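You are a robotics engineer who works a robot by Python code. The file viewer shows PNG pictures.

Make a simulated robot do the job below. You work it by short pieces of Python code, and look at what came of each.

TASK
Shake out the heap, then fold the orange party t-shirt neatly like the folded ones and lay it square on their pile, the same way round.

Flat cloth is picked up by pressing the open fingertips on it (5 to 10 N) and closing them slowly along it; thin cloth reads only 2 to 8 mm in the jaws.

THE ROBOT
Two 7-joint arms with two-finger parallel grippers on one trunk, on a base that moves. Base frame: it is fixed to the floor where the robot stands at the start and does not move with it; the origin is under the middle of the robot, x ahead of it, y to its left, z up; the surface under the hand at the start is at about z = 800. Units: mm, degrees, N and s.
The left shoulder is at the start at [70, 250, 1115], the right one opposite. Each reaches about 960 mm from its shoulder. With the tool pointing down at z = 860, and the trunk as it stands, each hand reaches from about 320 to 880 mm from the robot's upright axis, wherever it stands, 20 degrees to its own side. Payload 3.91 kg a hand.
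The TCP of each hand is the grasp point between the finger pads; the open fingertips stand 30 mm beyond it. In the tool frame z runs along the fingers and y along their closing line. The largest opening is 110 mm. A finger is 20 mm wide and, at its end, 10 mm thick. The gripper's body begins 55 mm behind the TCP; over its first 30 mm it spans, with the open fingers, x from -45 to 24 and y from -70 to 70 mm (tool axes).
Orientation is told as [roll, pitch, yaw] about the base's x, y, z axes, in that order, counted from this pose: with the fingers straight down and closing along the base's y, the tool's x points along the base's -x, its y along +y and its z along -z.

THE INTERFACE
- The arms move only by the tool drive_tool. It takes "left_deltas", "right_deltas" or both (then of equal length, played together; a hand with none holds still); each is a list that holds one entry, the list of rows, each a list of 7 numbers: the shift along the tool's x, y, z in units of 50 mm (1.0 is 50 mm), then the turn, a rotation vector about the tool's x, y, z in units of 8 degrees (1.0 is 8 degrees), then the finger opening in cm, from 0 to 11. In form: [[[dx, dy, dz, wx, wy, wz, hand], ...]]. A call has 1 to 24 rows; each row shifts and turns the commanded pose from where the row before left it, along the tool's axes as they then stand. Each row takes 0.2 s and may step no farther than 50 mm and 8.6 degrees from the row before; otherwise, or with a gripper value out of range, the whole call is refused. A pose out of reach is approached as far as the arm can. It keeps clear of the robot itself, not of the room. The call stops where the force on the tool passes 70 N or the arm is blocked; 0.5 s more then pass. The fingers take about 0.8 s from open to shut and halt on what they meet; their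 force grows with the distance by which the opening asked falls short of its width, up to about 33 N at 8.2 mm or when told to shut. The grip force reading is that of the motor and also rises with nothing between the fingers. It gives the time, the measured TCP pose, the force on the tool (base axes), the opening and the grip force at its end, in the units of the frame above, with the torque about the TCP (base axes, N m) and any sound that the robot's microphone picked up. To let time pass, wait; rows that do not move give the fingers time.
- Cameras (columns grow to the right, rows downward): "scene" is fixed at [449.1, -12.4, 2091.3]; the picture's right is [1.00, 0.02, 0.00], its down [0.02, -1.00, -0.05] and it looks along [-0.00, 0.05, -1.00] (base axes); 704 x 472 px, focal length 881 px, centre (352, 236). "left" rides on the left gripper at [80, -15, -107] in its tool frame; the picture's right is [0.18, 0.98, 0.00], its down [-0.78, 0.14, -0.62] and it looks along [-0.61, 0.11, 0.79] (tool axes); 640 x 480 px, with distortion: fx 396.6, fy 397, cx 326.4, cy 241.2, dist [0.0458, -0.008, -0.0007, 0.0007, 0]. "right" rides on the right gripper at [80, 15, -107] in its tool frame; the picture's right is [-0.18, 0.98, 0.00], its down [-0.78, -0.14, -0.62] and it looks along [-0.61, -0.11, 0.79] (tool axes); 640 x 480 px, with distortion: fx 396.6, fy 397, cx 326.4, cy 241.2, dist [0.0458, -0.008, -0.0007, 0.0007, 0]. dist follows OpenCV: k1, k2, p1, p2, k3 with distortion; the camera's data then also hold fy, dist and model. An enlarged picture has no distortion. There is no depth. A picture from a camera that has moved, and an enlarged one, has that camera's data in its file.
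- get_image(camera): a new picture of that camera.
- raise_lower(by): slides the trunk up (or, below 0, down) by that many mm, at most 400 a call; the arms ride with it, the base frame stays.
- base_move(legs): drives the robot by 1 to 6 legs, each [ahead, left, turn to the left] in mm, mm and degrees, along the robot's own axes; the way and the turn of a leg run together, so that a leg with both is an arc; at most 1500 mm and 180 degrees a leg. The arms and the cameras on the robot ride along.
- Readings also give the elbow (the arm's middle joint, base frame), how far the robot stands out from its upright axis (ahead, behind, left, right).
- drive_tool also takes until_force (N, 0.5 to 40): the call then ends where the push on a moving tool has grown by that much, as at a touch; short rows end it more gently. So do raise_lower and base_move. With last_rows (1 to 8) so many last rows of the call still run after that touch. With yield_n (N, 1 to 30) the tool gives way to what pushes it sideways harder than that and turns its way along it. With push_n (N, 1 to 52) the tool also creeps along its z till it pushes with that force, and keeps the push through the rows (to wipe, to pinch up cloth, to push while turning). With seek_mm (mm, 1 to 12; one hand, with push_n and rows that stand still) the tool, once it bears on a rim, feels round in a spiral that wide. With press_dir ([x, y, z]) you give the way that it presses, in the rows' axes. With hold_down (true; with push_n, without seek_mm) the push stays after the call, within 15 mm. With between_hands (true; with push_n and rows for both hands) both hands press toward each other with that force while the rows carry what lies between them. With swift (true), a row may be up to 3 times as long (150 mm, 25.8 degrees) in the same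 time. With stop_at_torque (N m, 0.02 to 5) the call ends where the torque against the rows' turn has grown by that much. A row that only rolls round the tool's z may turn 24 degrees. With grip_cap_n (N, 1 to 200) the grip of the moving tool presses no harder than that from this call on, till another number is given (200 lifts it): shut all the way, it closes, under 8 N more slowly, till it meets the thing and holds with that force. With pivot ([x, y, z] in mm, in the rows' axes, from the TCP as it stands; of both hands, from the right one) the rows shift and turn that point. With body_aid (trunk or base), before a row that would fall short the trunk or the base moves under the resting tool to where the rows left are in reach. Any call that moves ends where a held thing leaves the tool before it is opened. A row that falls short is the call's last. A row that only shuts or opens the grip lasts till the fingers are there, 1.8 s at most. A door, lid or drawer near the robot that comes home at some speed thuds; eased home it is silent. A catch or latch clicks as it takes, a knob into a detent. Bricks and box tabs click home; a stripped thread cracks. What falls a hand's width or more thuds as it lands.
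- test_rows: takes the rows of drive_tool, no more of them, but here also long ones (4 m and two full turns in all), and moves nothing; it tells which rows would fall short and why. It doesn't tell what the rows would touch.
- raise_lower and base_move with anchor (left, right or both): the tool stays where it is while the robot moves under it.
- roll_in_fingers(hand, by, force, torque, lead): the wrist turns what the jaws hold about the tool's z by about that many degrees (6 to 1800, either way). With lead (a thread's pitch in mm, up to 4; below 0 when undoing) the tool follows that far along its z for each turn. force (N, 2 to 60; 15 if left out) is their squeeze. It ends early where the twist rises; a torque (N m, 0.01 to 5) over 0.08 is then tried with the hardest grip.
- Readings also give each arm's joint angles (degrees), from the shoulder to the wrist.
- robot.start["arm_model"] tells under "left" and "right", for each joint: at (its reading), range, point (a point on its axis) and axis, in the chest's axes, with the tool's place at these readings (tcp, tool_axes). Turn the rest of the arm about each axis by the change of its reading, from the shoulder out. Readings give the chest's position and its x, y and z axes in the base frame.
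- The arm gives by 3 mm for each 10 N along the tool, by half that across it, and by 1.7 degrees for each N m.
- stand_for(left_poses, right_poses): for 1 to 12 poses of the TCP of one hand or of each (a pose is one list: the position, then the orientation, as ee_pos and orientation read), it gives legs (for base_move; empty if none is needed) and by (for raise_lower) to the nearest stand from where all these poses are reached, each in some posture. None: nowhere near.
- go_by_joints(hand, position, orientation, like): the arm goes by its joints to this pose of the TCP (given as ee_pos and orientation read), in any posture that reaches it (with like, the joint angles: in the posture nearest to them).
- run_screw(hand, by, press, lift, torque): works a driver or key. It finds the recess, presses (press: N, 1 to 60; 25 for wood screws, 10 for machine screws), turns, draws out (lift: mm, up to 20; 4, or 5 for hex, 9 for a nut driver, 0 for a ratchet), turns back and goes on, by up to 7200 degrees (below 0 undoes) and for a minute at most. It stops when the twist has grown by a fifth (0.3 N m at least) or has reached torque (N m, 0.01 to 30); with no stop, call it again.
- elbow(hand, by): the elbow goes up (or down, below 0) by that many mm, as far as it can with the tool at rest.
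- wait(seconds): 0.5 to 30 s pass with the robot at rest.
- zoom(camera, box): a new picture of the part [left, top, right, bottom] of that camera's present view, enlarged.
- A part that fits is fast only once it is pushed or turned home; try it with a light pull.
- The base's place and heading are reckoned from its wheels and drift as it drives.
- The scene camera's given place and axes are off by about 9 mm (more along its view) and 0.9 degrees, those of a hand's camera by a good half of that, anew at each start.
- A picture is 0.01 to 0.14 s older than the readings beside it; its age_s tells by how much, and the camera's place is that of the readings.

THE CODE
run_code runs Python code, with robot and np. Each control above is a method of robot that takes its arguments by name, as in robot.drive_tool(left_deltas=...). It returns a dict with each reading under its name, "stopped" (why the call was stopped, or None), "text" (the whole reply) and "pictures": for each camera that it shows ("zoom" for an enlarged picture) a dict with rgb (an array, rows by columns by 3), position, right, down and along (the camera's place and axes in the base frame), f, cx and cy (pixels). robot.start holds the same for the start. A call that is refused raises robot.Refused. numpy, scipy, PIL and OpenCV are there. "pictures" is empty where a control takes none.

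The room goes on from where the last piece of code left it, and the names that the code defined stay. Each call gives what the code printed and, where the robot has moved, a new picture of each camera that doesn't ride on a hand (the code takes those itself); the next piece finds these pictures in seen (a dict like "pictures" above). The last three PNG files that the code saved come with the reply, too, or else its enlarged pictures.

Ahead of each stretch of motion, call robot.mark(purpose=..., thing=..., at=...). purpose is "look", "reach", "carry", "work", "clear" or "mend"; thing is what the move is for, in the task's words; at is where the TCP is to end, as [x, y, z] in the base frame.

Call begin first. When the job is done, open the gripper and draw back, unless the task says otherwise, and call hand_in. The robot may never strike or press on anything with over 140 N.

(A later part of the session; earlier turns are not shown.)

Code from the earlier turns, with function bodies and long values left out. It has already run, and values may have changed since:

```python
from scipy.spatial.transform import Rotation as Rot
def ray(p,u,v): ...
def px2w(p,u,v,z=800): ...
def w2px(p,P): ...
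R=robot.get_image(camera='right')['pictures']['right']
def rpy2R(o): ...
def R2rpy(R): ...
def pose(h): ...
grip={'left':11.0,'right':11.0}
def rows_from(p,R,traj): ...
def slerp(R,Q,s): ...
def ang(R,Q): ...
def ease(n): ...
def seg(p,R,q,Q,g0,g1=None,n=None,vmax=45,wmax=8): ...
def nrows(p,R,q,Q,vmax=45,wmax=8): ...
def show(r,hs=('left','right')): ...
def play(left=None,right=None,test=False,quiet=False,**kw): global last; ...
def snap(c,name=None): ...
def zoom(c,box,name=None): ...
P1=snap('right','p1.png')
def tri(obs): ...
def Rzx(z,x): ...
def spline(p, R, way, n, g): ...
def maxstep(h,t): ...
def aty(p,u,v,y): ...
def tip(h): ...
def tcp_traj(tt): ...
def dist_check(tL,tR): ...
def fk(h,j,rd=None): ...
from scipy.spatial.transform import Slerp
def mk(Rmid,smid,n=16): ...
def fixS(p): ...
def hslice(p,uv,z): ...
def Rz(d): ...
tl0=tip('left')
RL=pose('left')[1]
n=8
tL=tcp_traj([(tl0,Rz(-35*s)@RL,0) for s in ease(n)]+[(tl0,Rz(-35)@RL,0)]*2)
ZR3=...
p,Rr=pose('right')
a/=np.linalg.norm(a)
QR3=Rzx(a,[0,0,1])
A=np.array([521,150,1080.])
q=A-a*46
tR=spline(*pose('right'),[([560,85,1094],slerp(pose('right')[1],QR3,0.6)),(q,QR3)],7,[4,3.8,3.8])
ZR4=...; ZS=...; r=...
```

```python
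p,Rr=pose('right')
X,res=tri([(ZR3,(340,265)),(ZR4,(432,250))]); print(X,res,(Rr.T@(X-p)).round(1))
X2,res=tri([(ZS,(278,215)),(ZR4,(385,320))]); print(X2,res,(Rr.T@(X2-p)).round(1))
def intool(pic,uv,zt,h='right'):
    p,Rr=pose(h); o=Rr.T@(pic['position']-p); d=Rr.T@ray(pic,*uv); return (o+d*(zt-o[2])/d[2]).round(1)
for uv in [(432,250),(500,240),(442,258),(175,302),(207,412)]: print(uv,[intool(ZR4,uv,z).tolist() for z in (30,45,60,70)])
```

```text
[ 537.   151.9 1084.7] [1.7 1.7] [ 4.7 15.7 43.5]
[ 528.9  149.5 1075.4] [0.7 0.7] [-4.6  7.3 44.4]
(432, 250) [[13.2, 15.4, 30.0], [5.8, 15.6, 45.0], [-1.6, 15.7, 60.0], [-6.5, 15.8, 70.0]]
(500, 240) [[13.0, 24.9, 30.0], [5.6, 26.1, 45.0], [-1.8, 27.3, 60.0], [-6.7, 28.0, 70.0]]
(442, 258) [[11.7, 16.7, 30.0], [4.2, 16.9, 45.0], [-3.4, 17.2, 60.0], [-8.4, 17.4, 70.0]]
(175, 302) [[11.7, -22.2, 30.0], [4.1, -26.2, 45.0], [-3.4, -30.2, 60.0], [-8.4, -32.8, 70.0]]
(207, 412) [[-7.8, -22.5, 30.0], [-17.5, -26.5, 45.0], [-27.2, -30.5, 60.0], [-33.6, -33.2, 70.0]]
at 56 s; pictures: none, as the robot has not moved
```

```python
p,Rr=pose('right')
tR=[(p+Rr@np.array(d,float),Rr,3.8) for d in [(1,4,5),(2,7,15),(2,8,27),(2,8,37)]]
r=play(right=tR)
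HR5=snap('right','hr.png'); ZR5=zoom('right',[200,100,440,280],'z1.png'); ZS=fixS(zoom('scene',[390,80,510,200],'z2.png'))
```

```text
t 56.9 stopped None
  right [530.5, 143.8, 1083.1] [0.1, 79.7, -78.5] F [-0.5, 0.0, -0.1] w 38.0 gf 0.0 j [79.4, 22.3, -75.9, 98.0, -45.3, 34.9, -53.2] el [442.0, -384.0, 1051.1]
at 59 s; pictures: scene, hr.png, z1.png, z2.png
```

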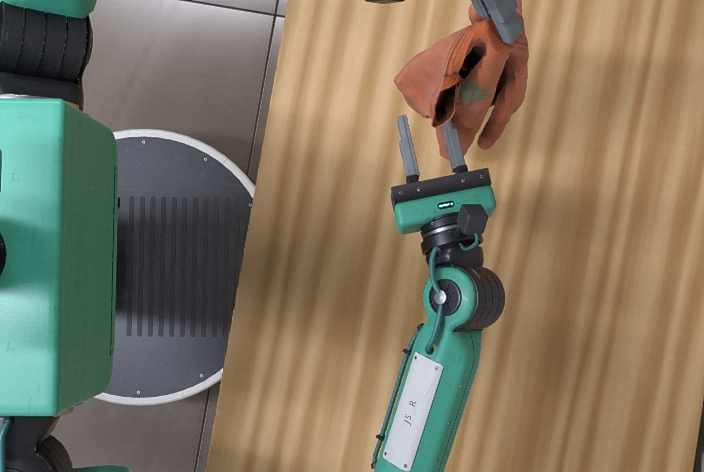

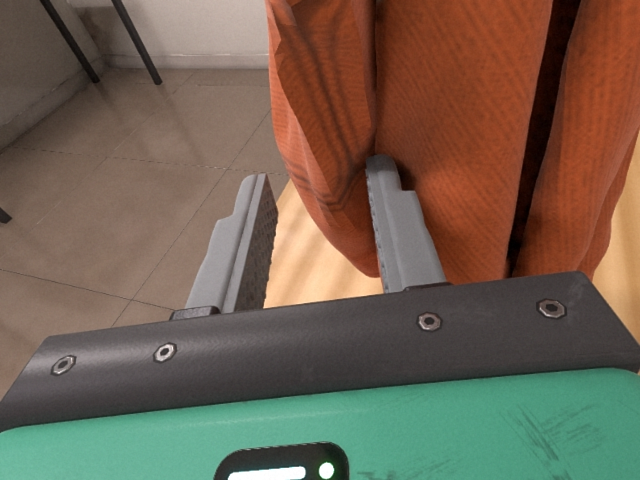

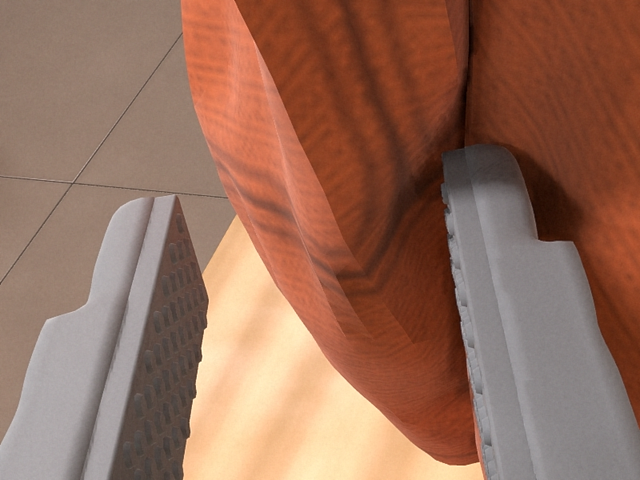

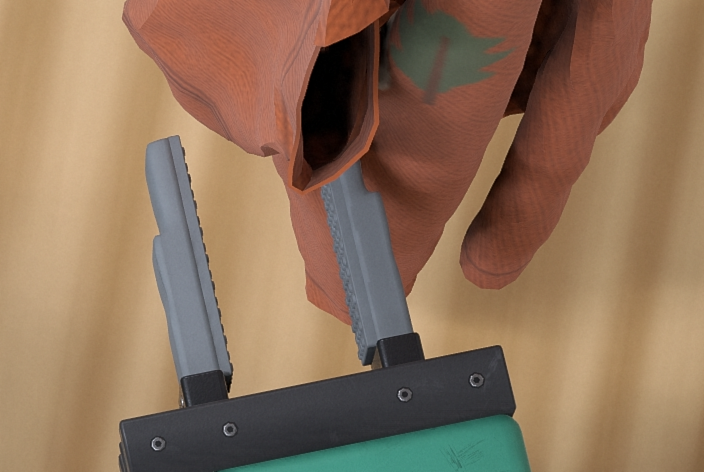

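```python
p,Rr=pose('right')
tR=[(p+Rr@np.array(d,float),Rr,g) for d,g in [((0,2,5),3.4),((0,6,8),2.4),((0,10,10),1.4),((0,14,11),0),((0,14,11),0),((0,14,11),0)]]
r=play(right=tR)
HR5=snap('right','hr.png'); ZR5=zoom('right',[200,100,440,280],'z1.png'); ZS=fixS(zoom('scene',[390,60,510,180],'z2.png'))
print(tip('left'),tip('right'),np.linalg.norm(tip('left')-tip('right')))
```

```text
t 60.7 stopped None
  right [541.9, 157.4, 1081.0] [-1.5, 79.6, -80.0] F [-0.5, -0.2, -0.3] w 2.3 gf 33.0 j [79.3, 19.9, -75.7, 94.6, -45.2, 36.0, -53.9] el [447.1, -368.1, 1049.0]
[ 574.67938529  206.14907013 1324.37007665] [ 537.57664519  178.60252873 1077.02993971] 251.6198891298967
at 61 s; pictures: scene, hr.png, z1.png, z2.png
```

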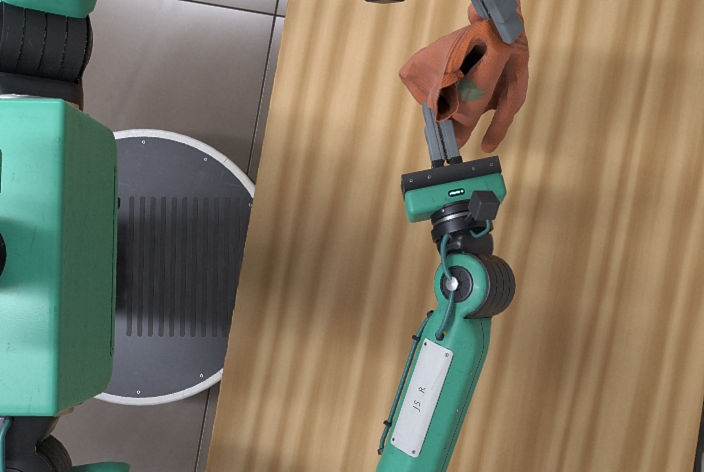

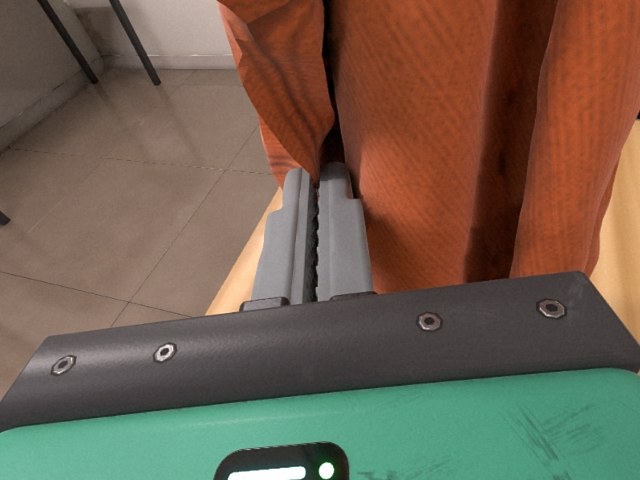

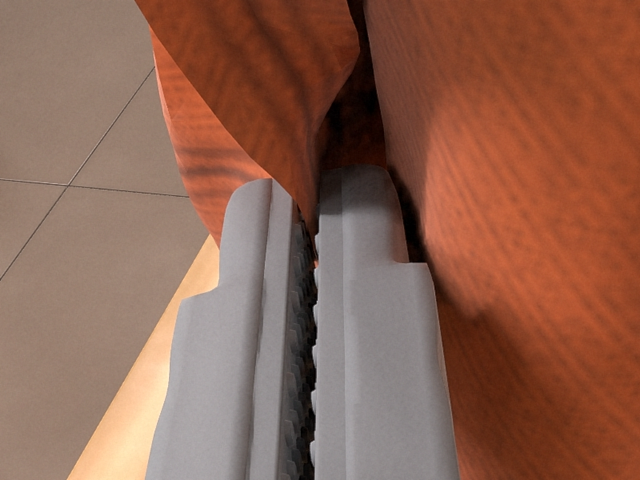

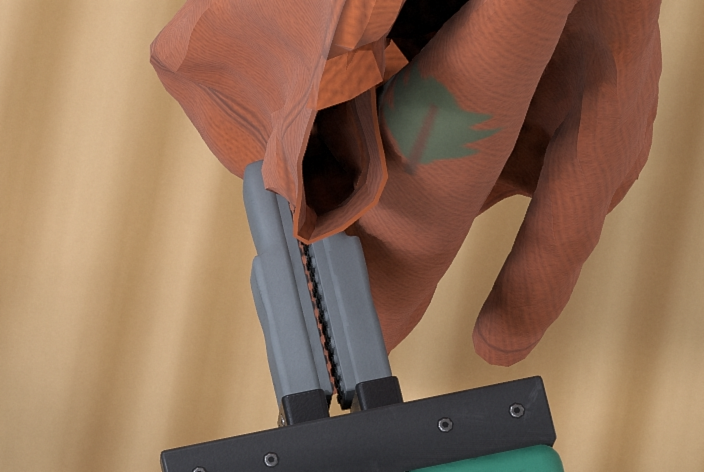

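```python
def pair(c,th,tl,tr,w,inl=0,inr=0):
    # tips about centre c; front faces heading th; fingers lean toward the front by tl/tr; inl/inr lean toward the middle
    f=np.array([np.cos(np.radians(th)),np.sin(np.radians(th)),0]); l=np.array([-f[1],f[0],0]); c=np.array(c,float)
    out=[]
    for sgn,t_,i_ in ((1,tl,inl),(-1,tr,inr)):
        z=f*np.sin(np.radians(t_))+np.array([0,0,-1.])*np.cos(np.radians(t_))
        z=z*np.cos(np.radians(i_))-sgn*l*np.sin(np.radians(i_))
        out.append((c+sgn*l*w/2,Rzx(z,-sgn*l)))
    return out
def pair_move(start,end,n,sag=0):
    (l0,RL0),(r0,RR0)=start; (l1,RL1),(r1,RR1)=end
    d0=l0-r0; d1=l1-r1; tl=[];tr=[]
    for s in ease(n):
        c=(l0+r0)/2*(1-s)+(l1+r1)/2*s
        d=d0*(1-s)+d1*s; d=d/np.linalg.norm(d)*(np.linalg.norm(d0)*(1-s)+np.linalg.norm(d1)*s-sag*np.sin(np.pi*s))
        tl.append((c+d/2,slerp(RL0,RL1,s),0)); tr.append((c-d/2,slerp(RR0,RR1,s),0))
    return tl,tr
def now(): return [(tip(h),pose(h)[1]) for h in ('left','right')]
def test_way(ways):
    # ways: list of pair poses, long rows
    tL=tcp_traj([(w[0][0],w[0][1],0) for w in ways]); tR=tcp_traj([(w[1][0],w[1][1],0) for w in ways])
    return play(left=tL,right=tR,test=True)
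for tl_,tr_,il in [(-40,-45,0),(35,-45,0),(0,-45,-25),(-20,-45,-10)]:
    W=[pair([560,170,1290],-90,tl_,tr_,262,il,0),pair([560,400,1220],-90,tl_,tr_,262,il,0),pair([560,280,1110],-90,tl_*0.7,-35,262,il*.7,0),pair([560,80,950],-90,-15,-30,262,0,0),pair([560,-90,815],-90,-10,-20,262,0,0)]
    print(tl_,tr_,il); test_way(W)
```

```text
-40 -45 0
left hand would fall short: row 1 (row 1: the arm would meet the other arm; short by 8.0 mm and 5.0 degrees; another posture of the arm reaches the last pose; with body_aid the robot looks for a place from which the rows are in reach)
right hand would fall short: row 1, 2 (row 1: the arm would meet the other arm; short by 5.0 mm and 2.0 degrees; another posture of the arm reaches the last pose; with body_aid the robot looks for a place from which the rows are in reach)
35 -45 0
every row is in reach
0 -45 -25
every row is in reach
-20 -45 -10
every row is in reach
at 61 s; pictures: scene
```

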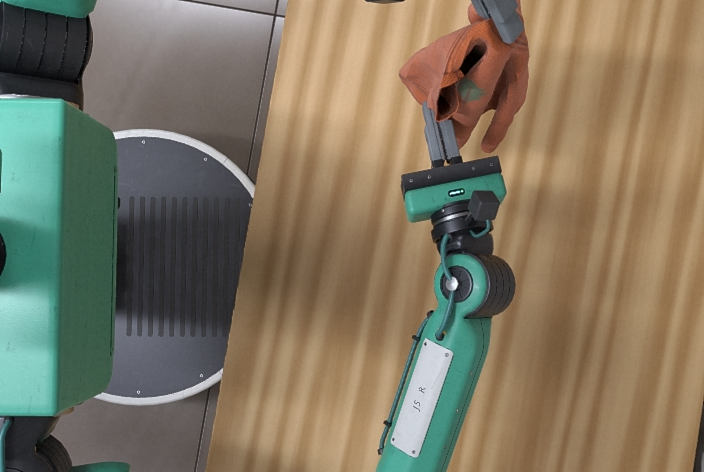

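```python
E=pair([560,150,1300],-90,25,-40,258)
tl,tr=pair_move(now(),E,16,sag=15)
tL,tR=tcp_traj(tl),tcp_traj(tr)
print(dist_check(tL,tR),maxstep('left',tL),maxstep('right',tR))
print(np.round([t[0][2] for t in tl]))
r=play(left=tL,right=tR,test=True)
if 'every row' in r['text']:
    robot.mark(purpose='work',thing='orange t-shirt, spread by both shoulders',at=tR[-1][0].tolist())
    r=play(left=tL,right=tR)
    HL=snap('left','hl.png'); HR=snap('right','hr.png')
```

```text
[250. 248. 245. 243. 241. 240. 240. 240. 241. 242. 244. 246. 249. 253.
 256. 258.] (np.float64(12.0), np.float64(3.6)) (np.float64(20.2), np.float64(6.8))
[1326. 1330. 1332. 1333. 1334. 1333. 1330. 1327. 1323. 1319. 1314. 1310.
 1306. 1303. 1301. 1300.]
every row is in reach
t 65.1 stopped None
  left [689.0, 158.8, 1321.3] [-25.0, -0.5, 0.1] F [-0.3, -0.1, -0.3] w 2.5 gf 33.3 j [123.7, 21.9, -94.7, 47.7, -49.3, 102.4, -143.6] el [385.9, 379.9, 1324.9]
  right [429.9, 134.7, 1316.5] [-40.0, 0.1, -179.9] F [-0.1, 0.1, -0.7] w 2.1 gf 32.8 j [153.2, 12.4, -114.0, 92.6, -8.9, 51.9, 56.6] el [255.0, -318.0, 1464.0]
at 66 s; pictures: scene, hl.png, hr.png
```

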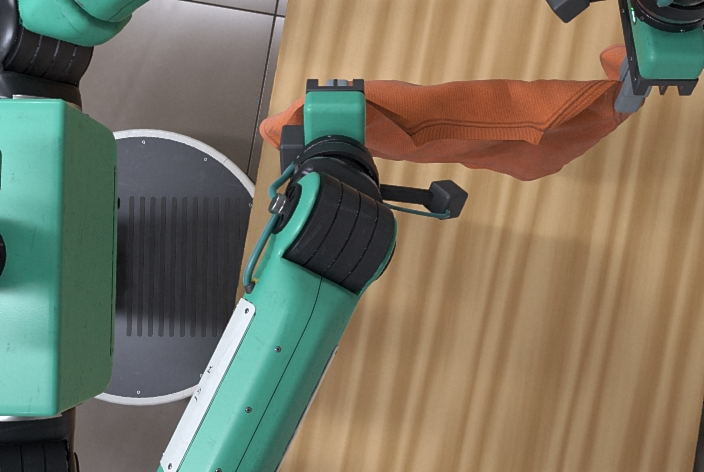

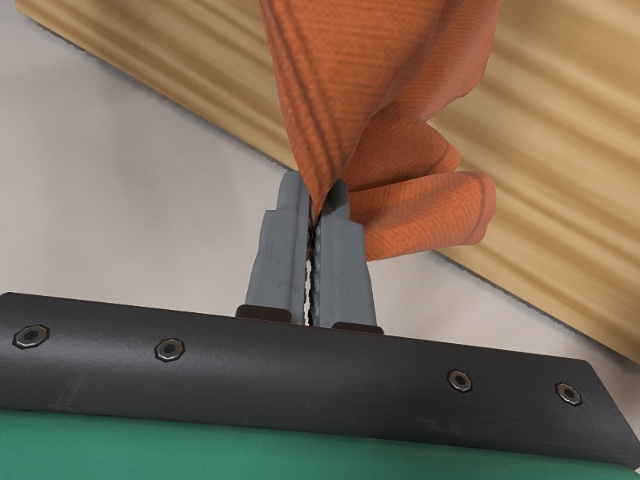

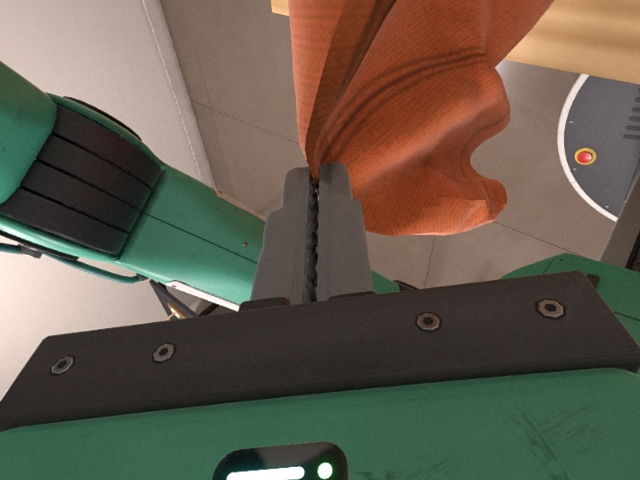

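```python
offs=[(0,15,35),(0,-20,-45),(0,20,45),(0,-20,-45),(0,20,45),(0,-20,-45),(0,10,20),(0,0,0),(0,0,0)]
(l0,RL),(r0,RR)=now()
tL=tcp_traj([(l0+np.array(o),RL,0) for o in offs]); tR=tcp_traj([(r0+np.array(o),RR,0) for o in offs])
print(maxstep('left',tL))
r=play(left=tL,right=tR,test=True)
if 'every row' in r['text']:
    robot.mark(purpose='work',thing='shake out the orange t-shirt',at=tR[-1][0].tolist())
    r=play(left=tL,right=tR,swift=True)
    HL=snap('left','hl.png'); HR=snap('right','hr.png'); ZS=zoom('scene',[240,0,680,260],'z1.png')
```

```text
(np.float64(98.5), np.float64(0.0))
every row is in reach
t 69.7 stopped None
  left [690.1, 158.0, 1320.0] [-25.1, -0.3, -0.2] F [-0.3, -0.1, -0.4] w 2.5 gf 32.7 j [123.3, 21.7, -94.1, 47.3, -49.6, 102.7, -143.9] el [387.9, 379.0, 1323.0]
  right [431.4, 134.1, 1316.4] [-40.1, 0.3, -180.0] F [-0.3, 0.1, -0.5] w 2.1 gf 33.0 j [153.2, 12.4, -114.2, 92.6, -8.8, 51.7, 56.3] el [255.0, -318.0, 1464.0]
at 72 s; pictures: scene, hl.png, hr.png, z1.png
```

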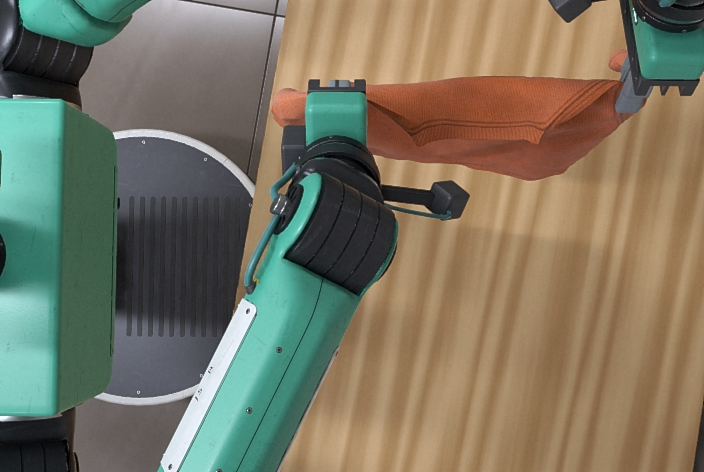

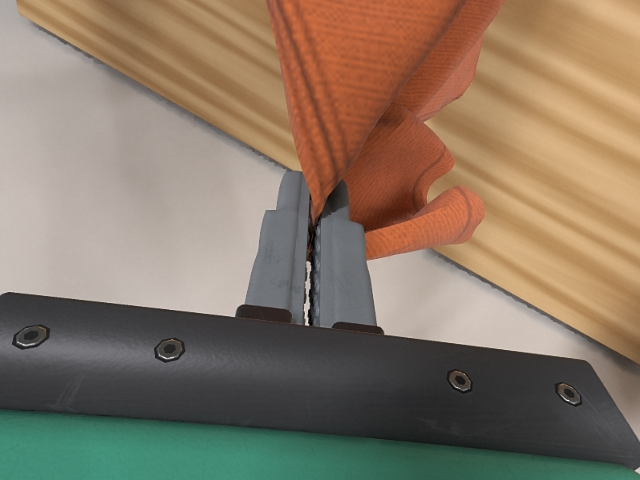

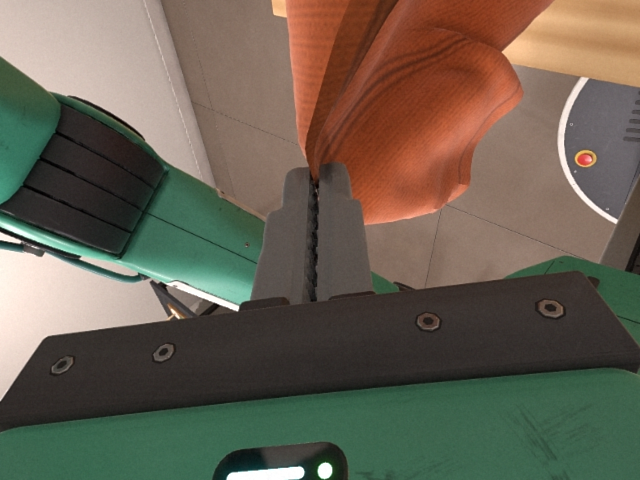

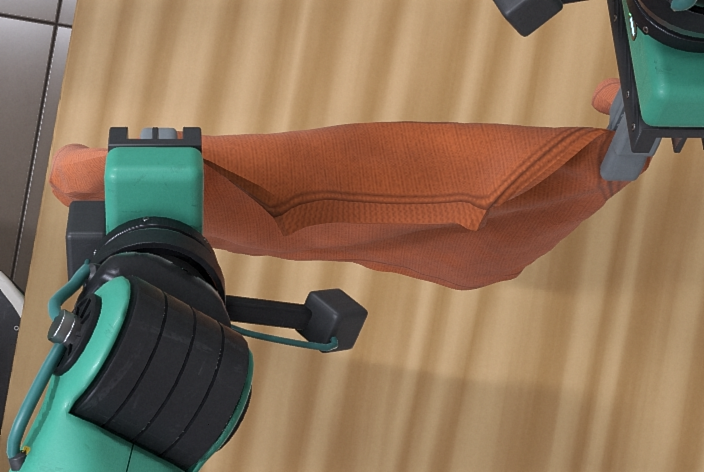

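```python
def pair_spline(ways,n):
    st=now(); out=[]
    from scipy.interpolate import PchipInterpolator
    allw=[st]+ways
    d=[max(max(np.linalg.norm(allw[i+1][k][0]-allw[i][k][0])/45,ang(allw[i][k][1],allw[i+1][k][1])/8) for k in (0,1)) for i in range(len(ways))]
    s=np.concatenate([[0],np.cumsum(d)]); s/=s[-1]; ss=np.clip(ease(n),0,1)
    for k in (0,1):
        f=PchipInterpolator(s,np.array([w[k][0] for w in allw])); sl=Slerp(s,Rot.from_matrix(np.array([w[k][1] for w in allw])))
        out.append([(f(x),sl(x).as_matrix(),0) for x in ss])
    return out
W=[pair([560,330,1285],-90,20,-45,256),pair([560,405,1235],-90,12,-48,256),pair([560,345,1165],-90,5,-46,256),pair([560,210,1055],-90,-5,-42,256),
   pair([560,70,940],-90,-15,-36,255),pair([560,-85,862],-90,-18,-30,252)]
tl,tr=pair_spline(W,24)
tL,tR=tcp_traj(tl),tcp_traj(tr)
print(dist_check(tL,tR),maxstep('left',tL),maxstep('right',tR))
r=play(left=tL,right=tR,test=True)
if 'every row' in r['text']:
    robot.mark(purpose='work',thing='lay the orange t-shirt flat, face down',at=[434,-105,833])
    r=play(left=tL,right=tR)
    HL=snap('left','hl.png'); HR=snap('right','hr.png')
```

```text
[258. 257. 257. 256. 256. 256. 256. 256. 256. 256. 256. 256. 256. 256.
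 256. 256. 256. 255. 255. 255. 254. 253. 252. 252.] (np.float64(43.7), np.float64(3.4)) (np.float64(43.7), np.float64(1.3))
every row is in reach
t 79.2 stopped None
  left [685.5, -89.6, 884.0] [18.0, 0.1, 0.1] F [0.4, -0.3, -0.1] w 2.5 gf 33.3 j [95.8, -14.3, -115.3, 43.4, -76.8, 90.8, -125.1] el [451.9, 133.2, 1147.0]
  right [432.4, -93.6, 880.9] [-30.1, 0.0, -179.9] F [-0.2, 0.0, -0.3] w 2.1 gf 33.2 j [97.6, 48.2, -111.2, 128.8, -89.3, 45.3, 76.9] el [348.9, -536.1, 1147.0]
at 79 s; pictures: scene, hl.png, hr.png
```

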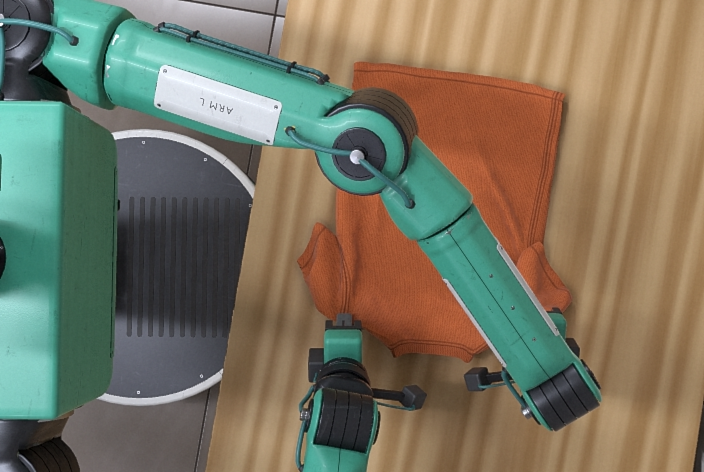

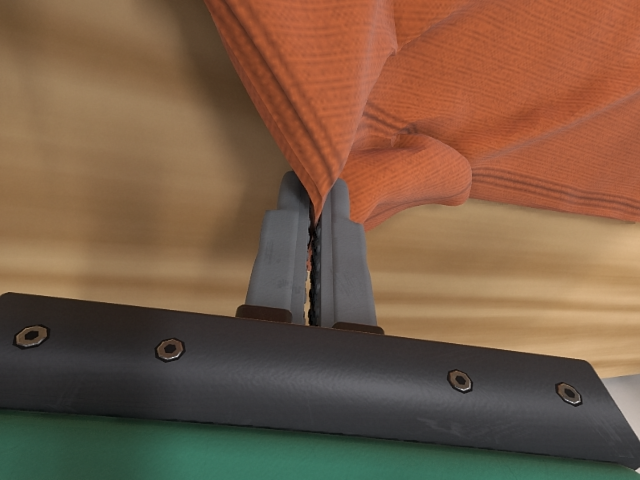

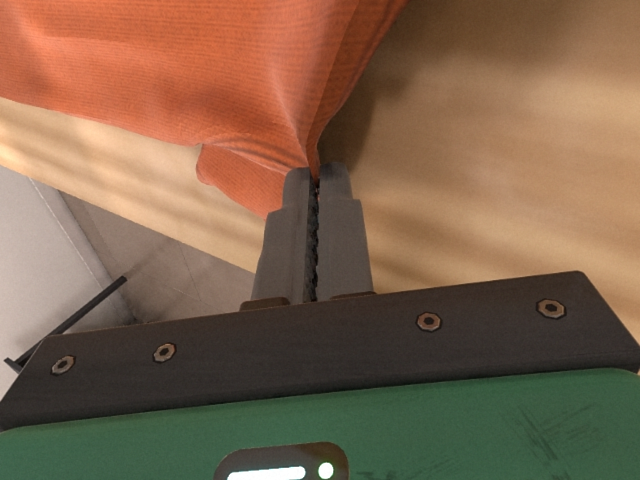

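```python
(l0,RL),(r0,RR)=now()
RL2=Rzx([0,np.sin(np.radians(22)),-np.cos(np.radians(22))],[-1,0,0])
l1=l0+np.array([2,-12,-15]); r1=r0+np.array([-2,-12,-15])
l2=np.array([l1[0]+1,l1[1]-1,826]); r2=np.array([r1[0]-2,r1[1]-1,826])
def rel(p,R):
    z=R[:,2]; out=[(p,R,1.2),(p+[0,-3,2],R,2.5),(p+[0,-8,5],R,3.0),(p+[0,-22,18],R,3.0),(p+[0,-40,50],R,3.0),(p+[0,-45,80],R,3.0)]
    return out
tl=[(l1,RL,0),((l1+l2)/2,RL,0),(l2,RL,0),(l2,RL,0)]+rel(l2,RL)
tr=[(r1,RR,0),((r1+r2)/2,RR,0),(r2,RR,0),(r2,RR,0)]+rel(r2,RR)
tL,tR=tcp_traj(tl),tcp_traj(tr)
r=play(left=tL,right=tR,test=True)
```

```text
left hand would fall short: row 9, 10 (row 9: joint 2 at its end (1 is at the shoulder); short by 13.0 mm and 0.0 degrees; no clear posture reaches the last pose from here; it does with the base 100.0 mm ahead and 0.0 to the left; it does with the tool turned by [-30.0, 0.0, 0.0] degrees about the base axes; with body_aid the robot looks for a place from which the rows are in reach)
at 79 s; pictures: scene
```

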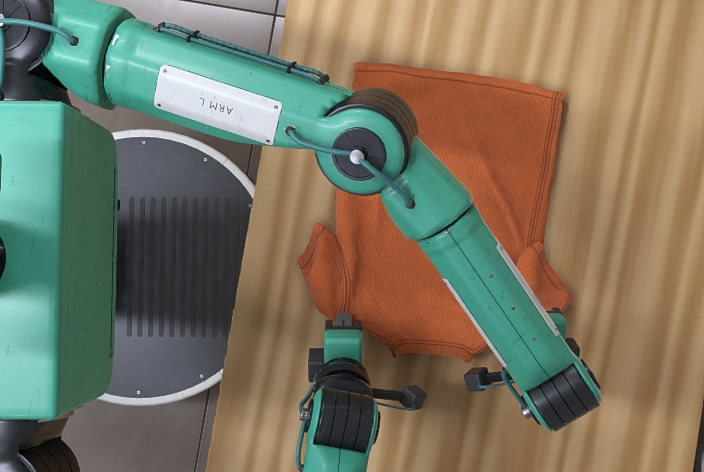

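```python
RLv=rpy2R([0,0,10])
tl=[(l1,RL,0),((l1+l2)/2,RL,0),(l2,RL,0),(l2,RL,0),(l2,RL,1.2),(l2+[0,-3,2],RL,2.5),(l2+[0,-8,6],slerp(RL,RLv,0.2),3.0),(l2+[0,-18,22],slerp(RL,RLv,0.5),3.0),(l2+[0,-22,50],slerp(RL,RLv,0.8),3.0),(l2+[-5,-15,85],RLv,3.0)]
tL=tcp_traj(tl)
r=play(left=tL,right=tR,test=True)
if 'every row' in r['text']:
    robot.mark(purpose='clear',thing='orange t-shirt, laid flat',at=tR[-1][0].tolist())
    tL2=seg(tL[-1][0],tL[-1][1],[440,330,960],rpy2R([0,0,82]),3,5,n=13)
    tR2=seg(tR[-1][0],tR[-1][1],[375,-110,960],rpy2R([0,0,-98]),3,5,n=13)
    tLa,tRa=tL+tL2,tR+tR2
    print(maxstep('left',tLa),maxstep('right',tRa))
    r=play(left=tLa,right=tRa,test=True)
    if 'every row' in r['text']:
        r=play(left=tLa,right=tRa)
        HL=snap('left','hl.png'); HR=snap('right','hr.png'); ZS=fixS(zoom('scene',[250,40,620,390],'z1.png'))
```

```text
every row is in reach
(np.float64(42.0), np.float64(6.2)) (np.float64(36.7), np.float64(7.2))
every row is in reach
t 85.6 stopped None
  left [438.7, 329.5, 959.3] [-0.3, 0.1, 81.9] F [0.3, -0.3, 0.2] w 49.1 gf 0.0 j [124.2, 69.2, -122.9, 128.0, -81.4, 82.2, -43.2] el [205.9, 618.0, 1196.1]
  right [374.3, -110.5, 960.1] [0.0, -0.2, -98.1] F [-0.2, 0.0, -0.7] w 49.6 gf 0.1 j [112.0, 36.3, -105.7, 134.9, -78.9, 76.4, 12.9] el [382.0, -471.1, 1236.0]
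at 86 s; pictures: scene, hl.png, hr.png, z1.png
```

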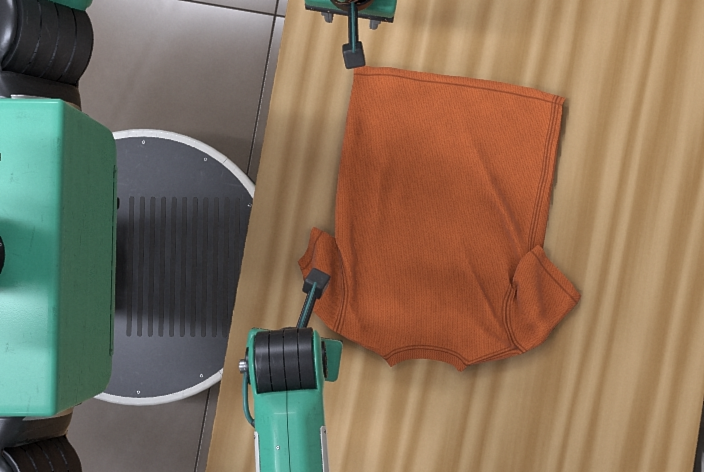

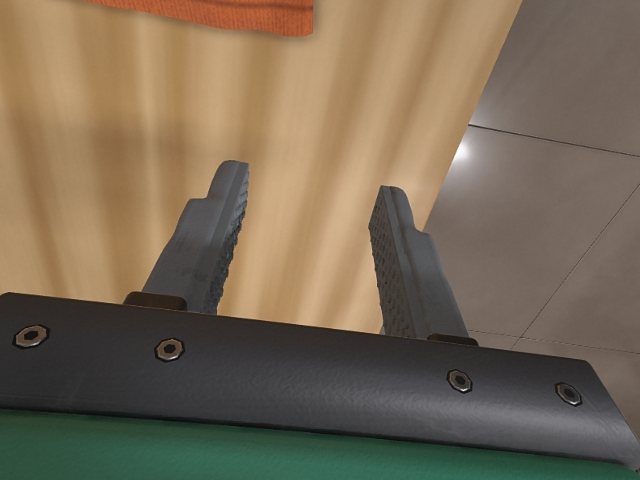

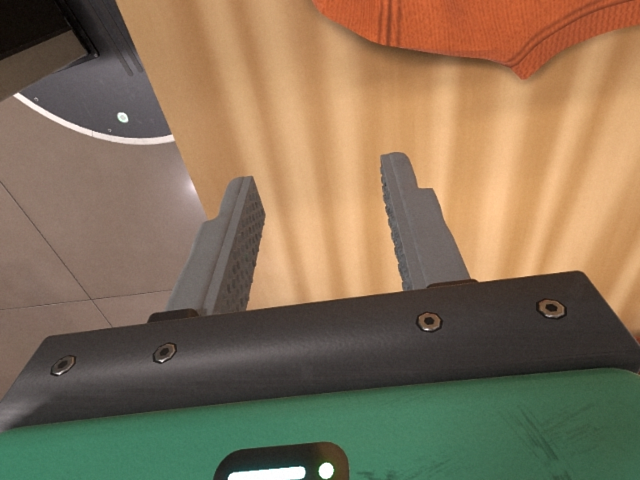

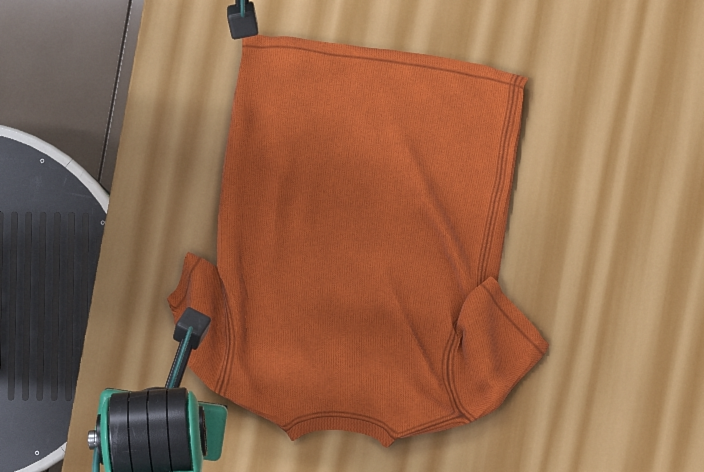

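```python
Z1=fixS(zoom('scene',[285,215,435,375],'z1.png')); Z2=fixS(zoom('scene',[445,215,595,375],'z2.png')); Z3=fixS(zoom('scene',[330,50,590,200],'z3.png'))
S=fixS(snap('scene'))
pts={'hemN':(354,67),'hemF':(564,98),'armN':(335,240),'armF':(543,243),'shN':(338,335),'shF':(523,352),'neckN':(391,367),'neckF':(463,371),'slF1':(580,296),'slF2':(538,246),'slN1':(314,228),'slN2':(298,264),'midN':(340,160),'midF':(553,175)}
for k,uv in pts.items(): print(k,px2w(S,*uv,z=806).round()[:2])
print('hand hemN',px2w(HL,312,35,806).round(),'hand neckN',px2w(HR,524,80,806).round(),'shN',px2w(HR,387,46,806).round())
print(tri([(S,(391,367)),(HR,(524,80))]), tri([(S,(354,67)),(HL,(312,35))]))
# pile height
print('pile',tri([(P1,(407,243)),(R,(11,157))]))
```

```text
hemN [438. 292.]
hemF [747. 253.]
armN [415.  36.]
armF [719.  38.]
shN [ 423. -102.]
shF [ 692. -121.]
neckN [ 500. -146.]
neckF [ 605. -150.]
slF1 [774. -38.]
slF2 [712.  34.]
slN1 [384.  53.]
slN2 [362.   0.]
midN [420. 154.]
midF [732. 138.]
hand hemN [449. 298. 806.] hand neckN [ 493. -145.  806.] shN [416. -98. 806.]
(array([ 499.3, -149.4,  791.7]), array([2.4, 2.4])) (array([442.7, 289.6, 830.3]), array([6.1, 6.1]))
pile (array([ 692.2, -463. ,  830.2]), array([0., 0.]))
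at 86 s; pictures: z1.png, z2.png, z3.png
```

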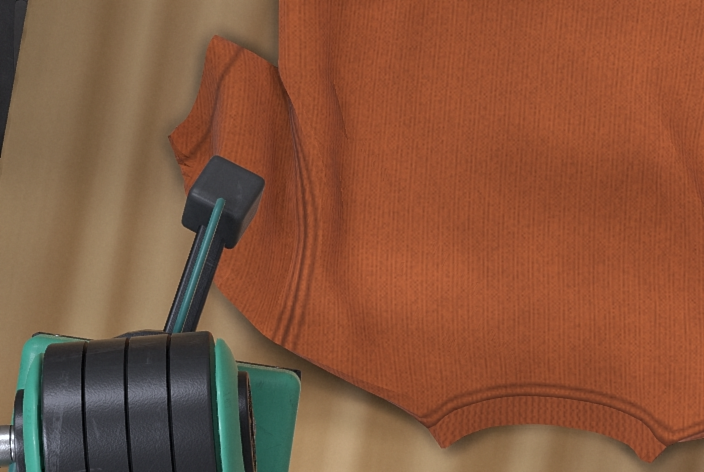

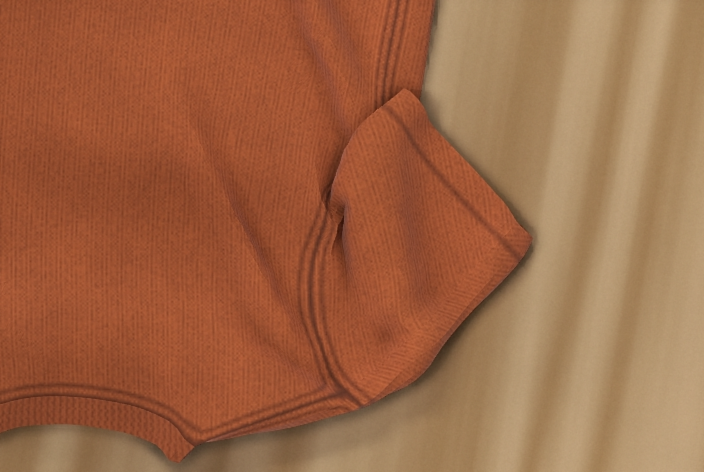

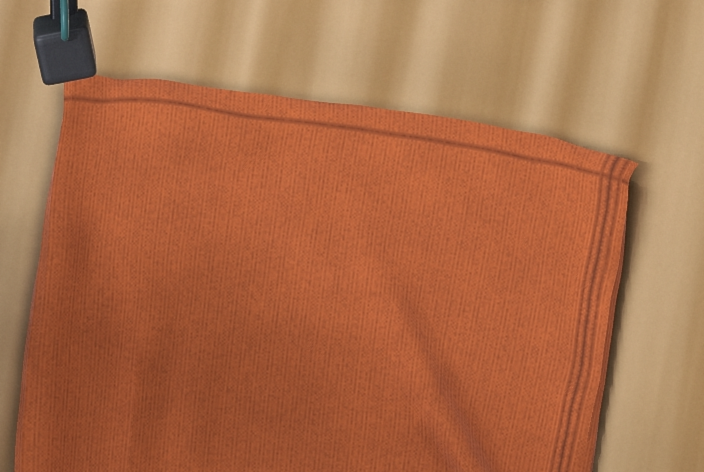

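```python
C0=np.array([554.,-148,0]); AX=6.0
ev=np.array([np.sin(np.radians(AX)),np.cos(np.radians(AX)),0]); eu=np.array([ev[1],-ev[0],0])
def uv2w(u,v,z): return C0+eu*u+ev*v+np.array([0,0,z])
def w2uv(P): d=np.asarray(P)-C0; return np.round([d@eu,d@ev],1)
print({k:w2uv(px2w(S,*uv,z=806)).tolist() for k,uv in pts.items()})
# finger calibration of the hand cameras
print('L',[intool(HL,uv,30,'left').tolist() for uv in [(248,163),(245,195),(381,185),(369,228)]])
print('R',[intool(HR,uv,30,'right').tolist() for uv in [(252,176),(266,213),(380,155),(382,190)]])
QLs=rpy2R([0,0,90-AX]); QRs=rpy2R([0,0,-90-AX])
qL=uv2w(-155,402,872); qR=uv2w(-184,85,872)
tL=seg(*pose('left'),qL,QLs,5,4.6,n=5); tR=seg(*pose('right'),qR,QRs,5,4.6,n=5)
r=play(left=tL,right=tR,test=True)
if 'every row' in r['text']:
    robot.mark(purpose='reach',thing='near side of the orange t-shirt: hem corner and sleeve',at=uv2w(-184,85,832).tolist())
    r=play(left=tL,right=tR)
    HL=snap('left','hl.png'); HR=snap('right','hr.png')
```

```text
{'hemN': [-161.8, 425.5], 'hemF': [150.5, 418.5], 'armN': [-157.4, 168.8], 'armF': [144.5, 202.5], 'shN': [-135.6, 32.3], 'shF': [134.0, 41.6], 'neckN': [-53.5, -4.0], 'neckF': [50.8, 3.4], 'slF1': [206.9, 132.6], 'slF2': [137.8, 197.3], 'slN1': [-190.1, 182.4], 'slN2': [-206.5, 127.3], 'midN': [-165.0, 286.2], 'midF': [147.5, 303.4]}
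L [[6.6, -31.0, 30.0], [-7.8, -31.3, 30.0], [6.4, 21.3, 30.0], [-14.8, 21.8, 30.0]]
R [[11.4, -28.3, 30.0], [-6.3, -27.6, 30.0], [11.3, 21.6, 30.0], [-3.9, 20.9, 30.0]]
every row is in reach
t 87.8 stopped None
  left [442.0, 268.0, 871.8] [0.3, -0.3, 84.0] F [0.4, -0.2, 0.2] w 46.2 gf 0.1 j [109.8, 58.2, -122.9, 128.2, -91.7, 71.6, -28.7] el [285.0, 581.2, 1184.1]
  right [381.1, -44.2, 872.2] [0.0, 0.2, -96.0] F [-0.2, -0.1, -0.2] w 46.4 gf 0.1 j [102.0, 23.0, -111.1, 128.3, -91.5, 70.2, 19.5] el [439.0, -389.1, 1188.0]
at 88 s; pictures: scene, hl.png, hr.png
```

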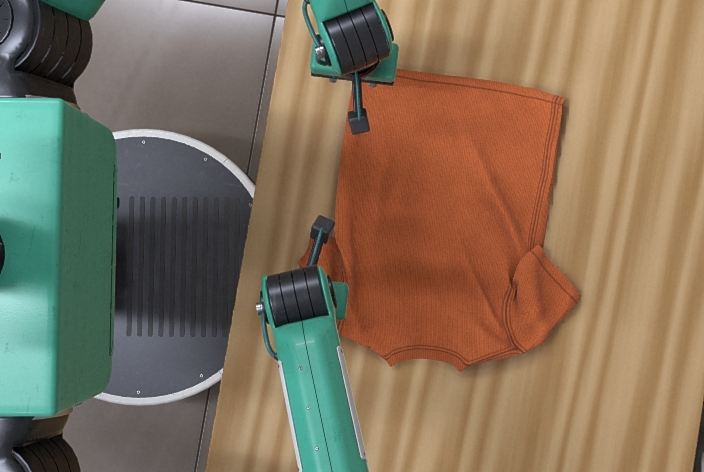

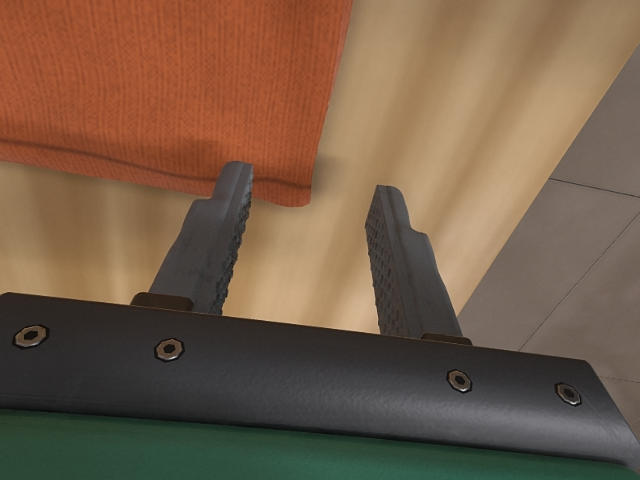

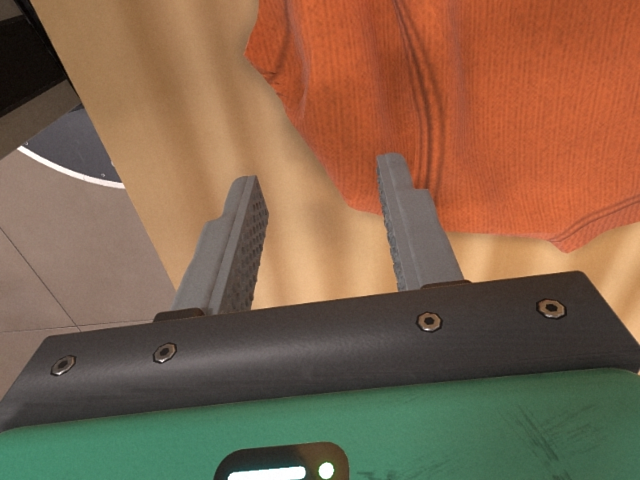

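```python
HOFF={'left':np.array([3.5,4.8,0]),'right':np.array([-1.4,3.3,0])}
def fixH(p,h):
    p=dict(p); p['position']=p['position']+pose(h)[1]@HOFF[h]; return p
def hsnap(h,name=None): return fixH(snap(h,name),h)
HL=fixH(HL,'left'); HR=fixH(HR,'right')
for uv in [(309,205),(316,155),(335,70),(352,0),(0,160)]: print('L',uv,w2uv(px2w(HL,*uv,806)))
for uv in [(245,55),(280,95),(300,135),(325,175),(350,208),(432,225),(567,252),(440,130)]: print('R',uv,w2uv(px2w(HR,*uv,808)))
```

```text
L (309, 205) [-156.9  430.1]
L (316, 155) [-155.9  401.8]
L (335, 70) [-157.4  363.1]
L (352, 0) [-158.9  338.2]
L (0, 160) [-11.6 431.5]
R (245, 55) [-205.1  130.9]
R (280, 95) [-195.2  113.4]
R (300, 135) [-190.7   94.7]
R (325, 175) [-183.2   72.7]
R (350, 208) [-173.9   51.8]
R (432, 225) [-132.7   33.4]
R (567, 252) [-60.5   1.7]
R (440, 130) [-128.4   85.6]
at 88 s; pictures: none, as the robot has not moved
```

```python
qL=uv2w(-154,407,842); qR=uv2w(-184,86,842)
tL=seg(*pose('left'),qL,QLs,4.6,n=3); tR=seg(*pose('right'),qR,QRs,4.6,n=3)
r=play(left=tL,right=tR)
def still(h,n): 
    p,Rr=pose(h); return [(p,Rr,grip[h])]*n
r=play(left=still('left',5),right=still('right',5),push_n=6)
print(r['text'][:200])
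HL=hsnap('left','hl.png'); HR=hsnap('right','hr.png')
```

```text
t 88.8 stopped None
  left [443.0, 272.7, 842.3] [-0.2, 0.2, 84.0] F [0.2, -0.2, 0.2] w 46.2 gf 0.0 j [106.2, 58.6, -124.0, 127.3, -95.8, 68.7, -28.6] el [286.9, 583.1, 1169.1]
  right [379.2, -43.9, 842.6] [0.0, 0.2, -96.0] F [-0.3, 0.1, -0.3] w 46.4 gf 0.1 j [98.9, 22.2, -113.5, 127.6, -96.0, 69.0, 20.8] el [444.0, -384.1, 1168.0]
t 90.1 stopped None
  left [443.8, 272.8, 835.7] [-0.5, 0.1, 84.1] F [-0.4, 1.0, 6.3] w 46.2 gf 0.0 j [105.3, 58.3, -124.2, 126.9, -97.0, 68.0, -28.2] el [288.9, 582.0, 1166.1]
  right [379.3, -43.6, 832.5] [0.0, 0.2, -96.0] F [-0.2, 0.1, 0.2] w 46.4 gf 0.0 j [97.8, 21.9, -114.2, 127.0, -97.5, 68.5, 21.0] el [445.8, -381.9, 1160.9]
t: 90.1
left_ee_pos: [443.8, 272.8, 835.7]
left_orientation: [-0.5, 0.1, 84.1]
left_wrist_force: [-0.4, 1.0, 6.3]
left_mean force: [0.24, 0.12, 1.5]
left_ft_torque: [0.04, -0.1, 0.04]
left_width: 46.2
at 90 s; pictures: scene, hl.png, hr.png
```

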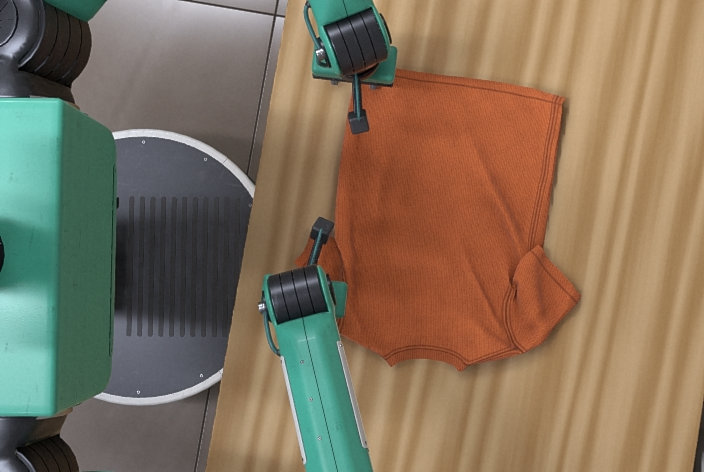

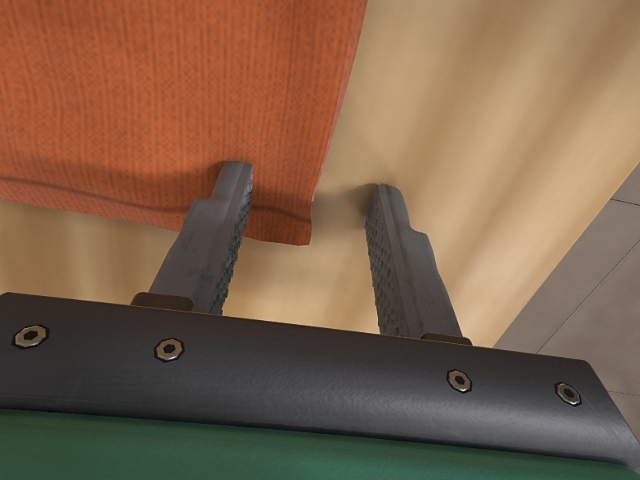

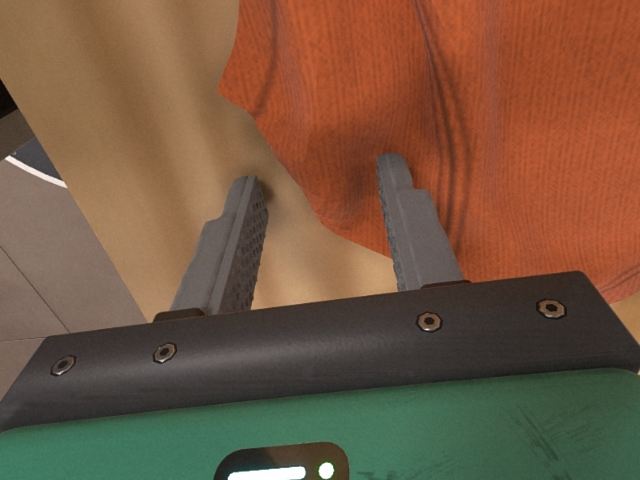

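```python
def pinch_rows(h,indir,nstill=3,n=7,frac=1.0):
    p,Rr=pose(h); g0=grip[h]; t=[(p,Rr,g0)]*nstill
    gs=list(np.linspace(g0,1.3,n)[1:])+[0]
    for g in gs:
        sh=(g0-max(g,0.4))*5*frac
        t.append((p+np.asarray(indir)*sh,Rr,g))
    return t+[t[-1]]*3
robot.mark(purpose='work',thing='pinch the near side of the orange t-shirt',at=(pose('right')[0]+eu*21).tolist())
r=play(left=pinch_rows('left',eu,4),right=pinch_rows('right',eu,4),push_n=6)
HL=hsnap('left','hl.png'); HR=hsnap('right','hr.png')
print(w2uv(pose('left')[0]),w2uv(pose('right')[0]))
```

```text
t 93.2 stopped None
  left [464.1, 270.9, 836.1] [-0.2, 0.3, 84.2] F [-1.0, -0.2, 5.1] w 2.7 gf 32.8 j [104.6, 56.6, -123.1, 123.3, -94.9, 67.9, -30.4] el [299.9, 574.8, 1166.1]
  right [400.0, -45.3, 831.2] [-0.2, -0.2, -95.9] F [-2.5, -0.2, 7.0] w 4.8 gf 6.0 j [97.7, 22.6, -114.1, 124.0, -95.9, 68.7, 16.9] el [444.0, -386.9, 1160.0]
[-133.2  407.2] [-163.9   86. ]
at 93 s; pictures: scene, hl.png, hr.png
```

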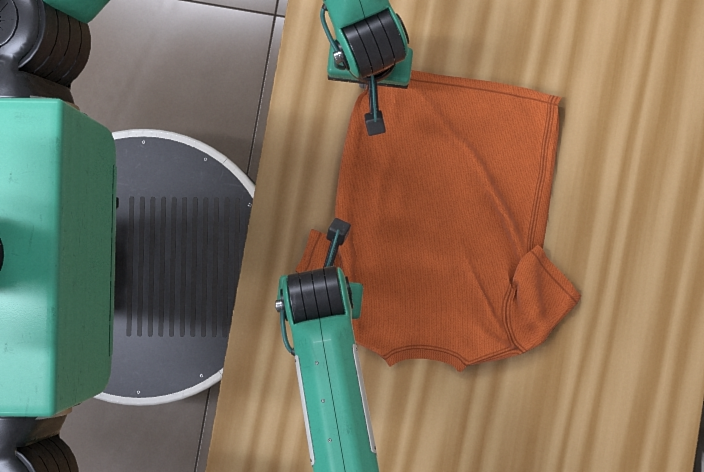

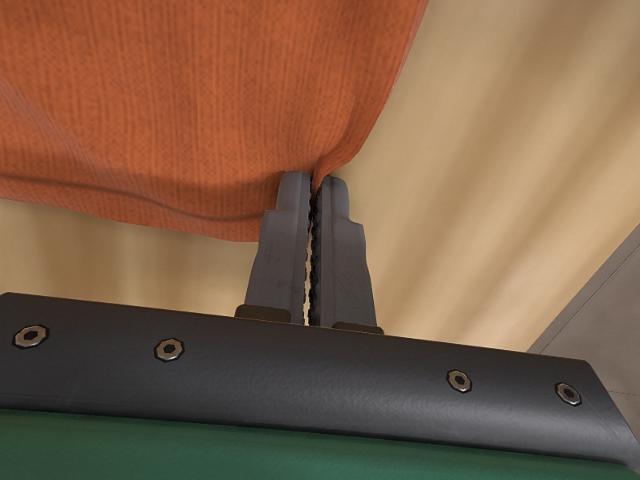

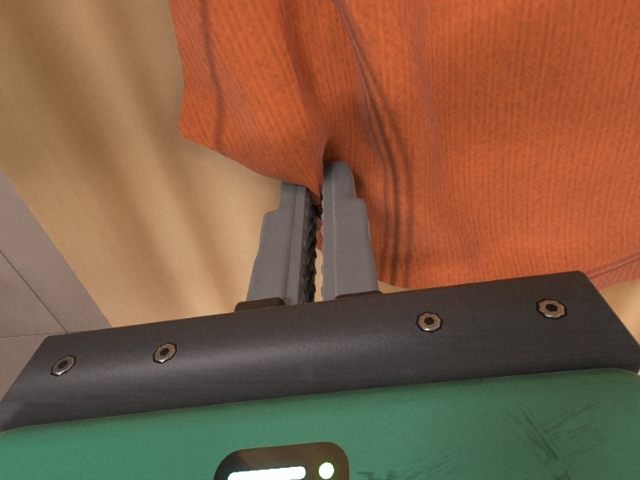

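```python
TIP=30
def tilt(R,axis,deg): return Rot.from_rotvec(np.asarray(axis,float)/np.linalg.norm(axis)*np.radians(deg)).as_matrix()@R
def arch(h,target,H,Rend,n=11,skew=1.15):
    p0=tip(h); R_=pose(h)[1]; out=[]
    for s in ease(n):
        s=min(s,1.0)
        p=p0+(np.asarray(target)-p0)*s; p[2]+=H*np.sin(np.pi*s**skew)**0.85 if s<1 else 0
        out.append((p,slerp(R_,Rend,s),0))
    return out
# fingers lean back toward the fold (-u): rotate about +ev
RLe=tilt(QLs,ev,18); RRe=tilt(QRs,ev,18); print(RLe[:,2].round(2))
tl=arch('left',uv2w(-52,410,816),44,RLe); tr=arch('right',uv2w(-23,84,812),66,RRe)
tL,tR=tcp_traj(tl),tcp_traj(tr)
print(np.round([w2uv(t[0]).tolist()+[t[0][2]] for t in tr]))
r=play(left=tL,right=tR,test=True)
if 'every row' in r['text']:
    robot.mark(purpose='work',thing='fold the near side of the orange t-shirt over',at=tR[-1][0].tolist())
    r=play(left=tL,right=tR)
    HL=hsnap('left','hl.png'); HR=hsnap('right','hr.png'); ZS=fixS(zoom('scene',[280,50,600,380],'z1.png'))
```

```text
[-0.31  0.03 -0.95]
[[-157.   86.  811.]
 [-143.   86.  830.]
 [-129.   86.  846.]
 [-115.   85.  860.]
 [-100.   85.  869.]
 [ -86.   85.  873.]
 [ -72.   85.  871.]
 [ -58.   84.  862.]
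 [ -44.   84.  848.]
 [ -30.   84.  827.]
 [ -23.   84.  812.]]
every row is in reach
t 96.0 stopped None
  left [554.2, 264.2, 841.5] [18.0, -0.1, 84.1] F [0.9, -0.3, 0.4] w 2.7 gf 32.9 j [101.2, 42.5, -119.4, 96.0, -71.3, 80.9, -49.1] el [373.0, 507.1, 1164.1]
  right [549.5, -63.5, 839.1] [-18.0, 0.1, -95.9] F [-0.3, 0.1, -0.2] w 4.6 gf 5.6 j [92.7, 23.0, -107.5, 90.6, -70.3, 79.3, -21.4] el [444.8, -388.9, 1125.9]
at 96 s; pictures: scene, hl.png, hr.png, z1.png
```

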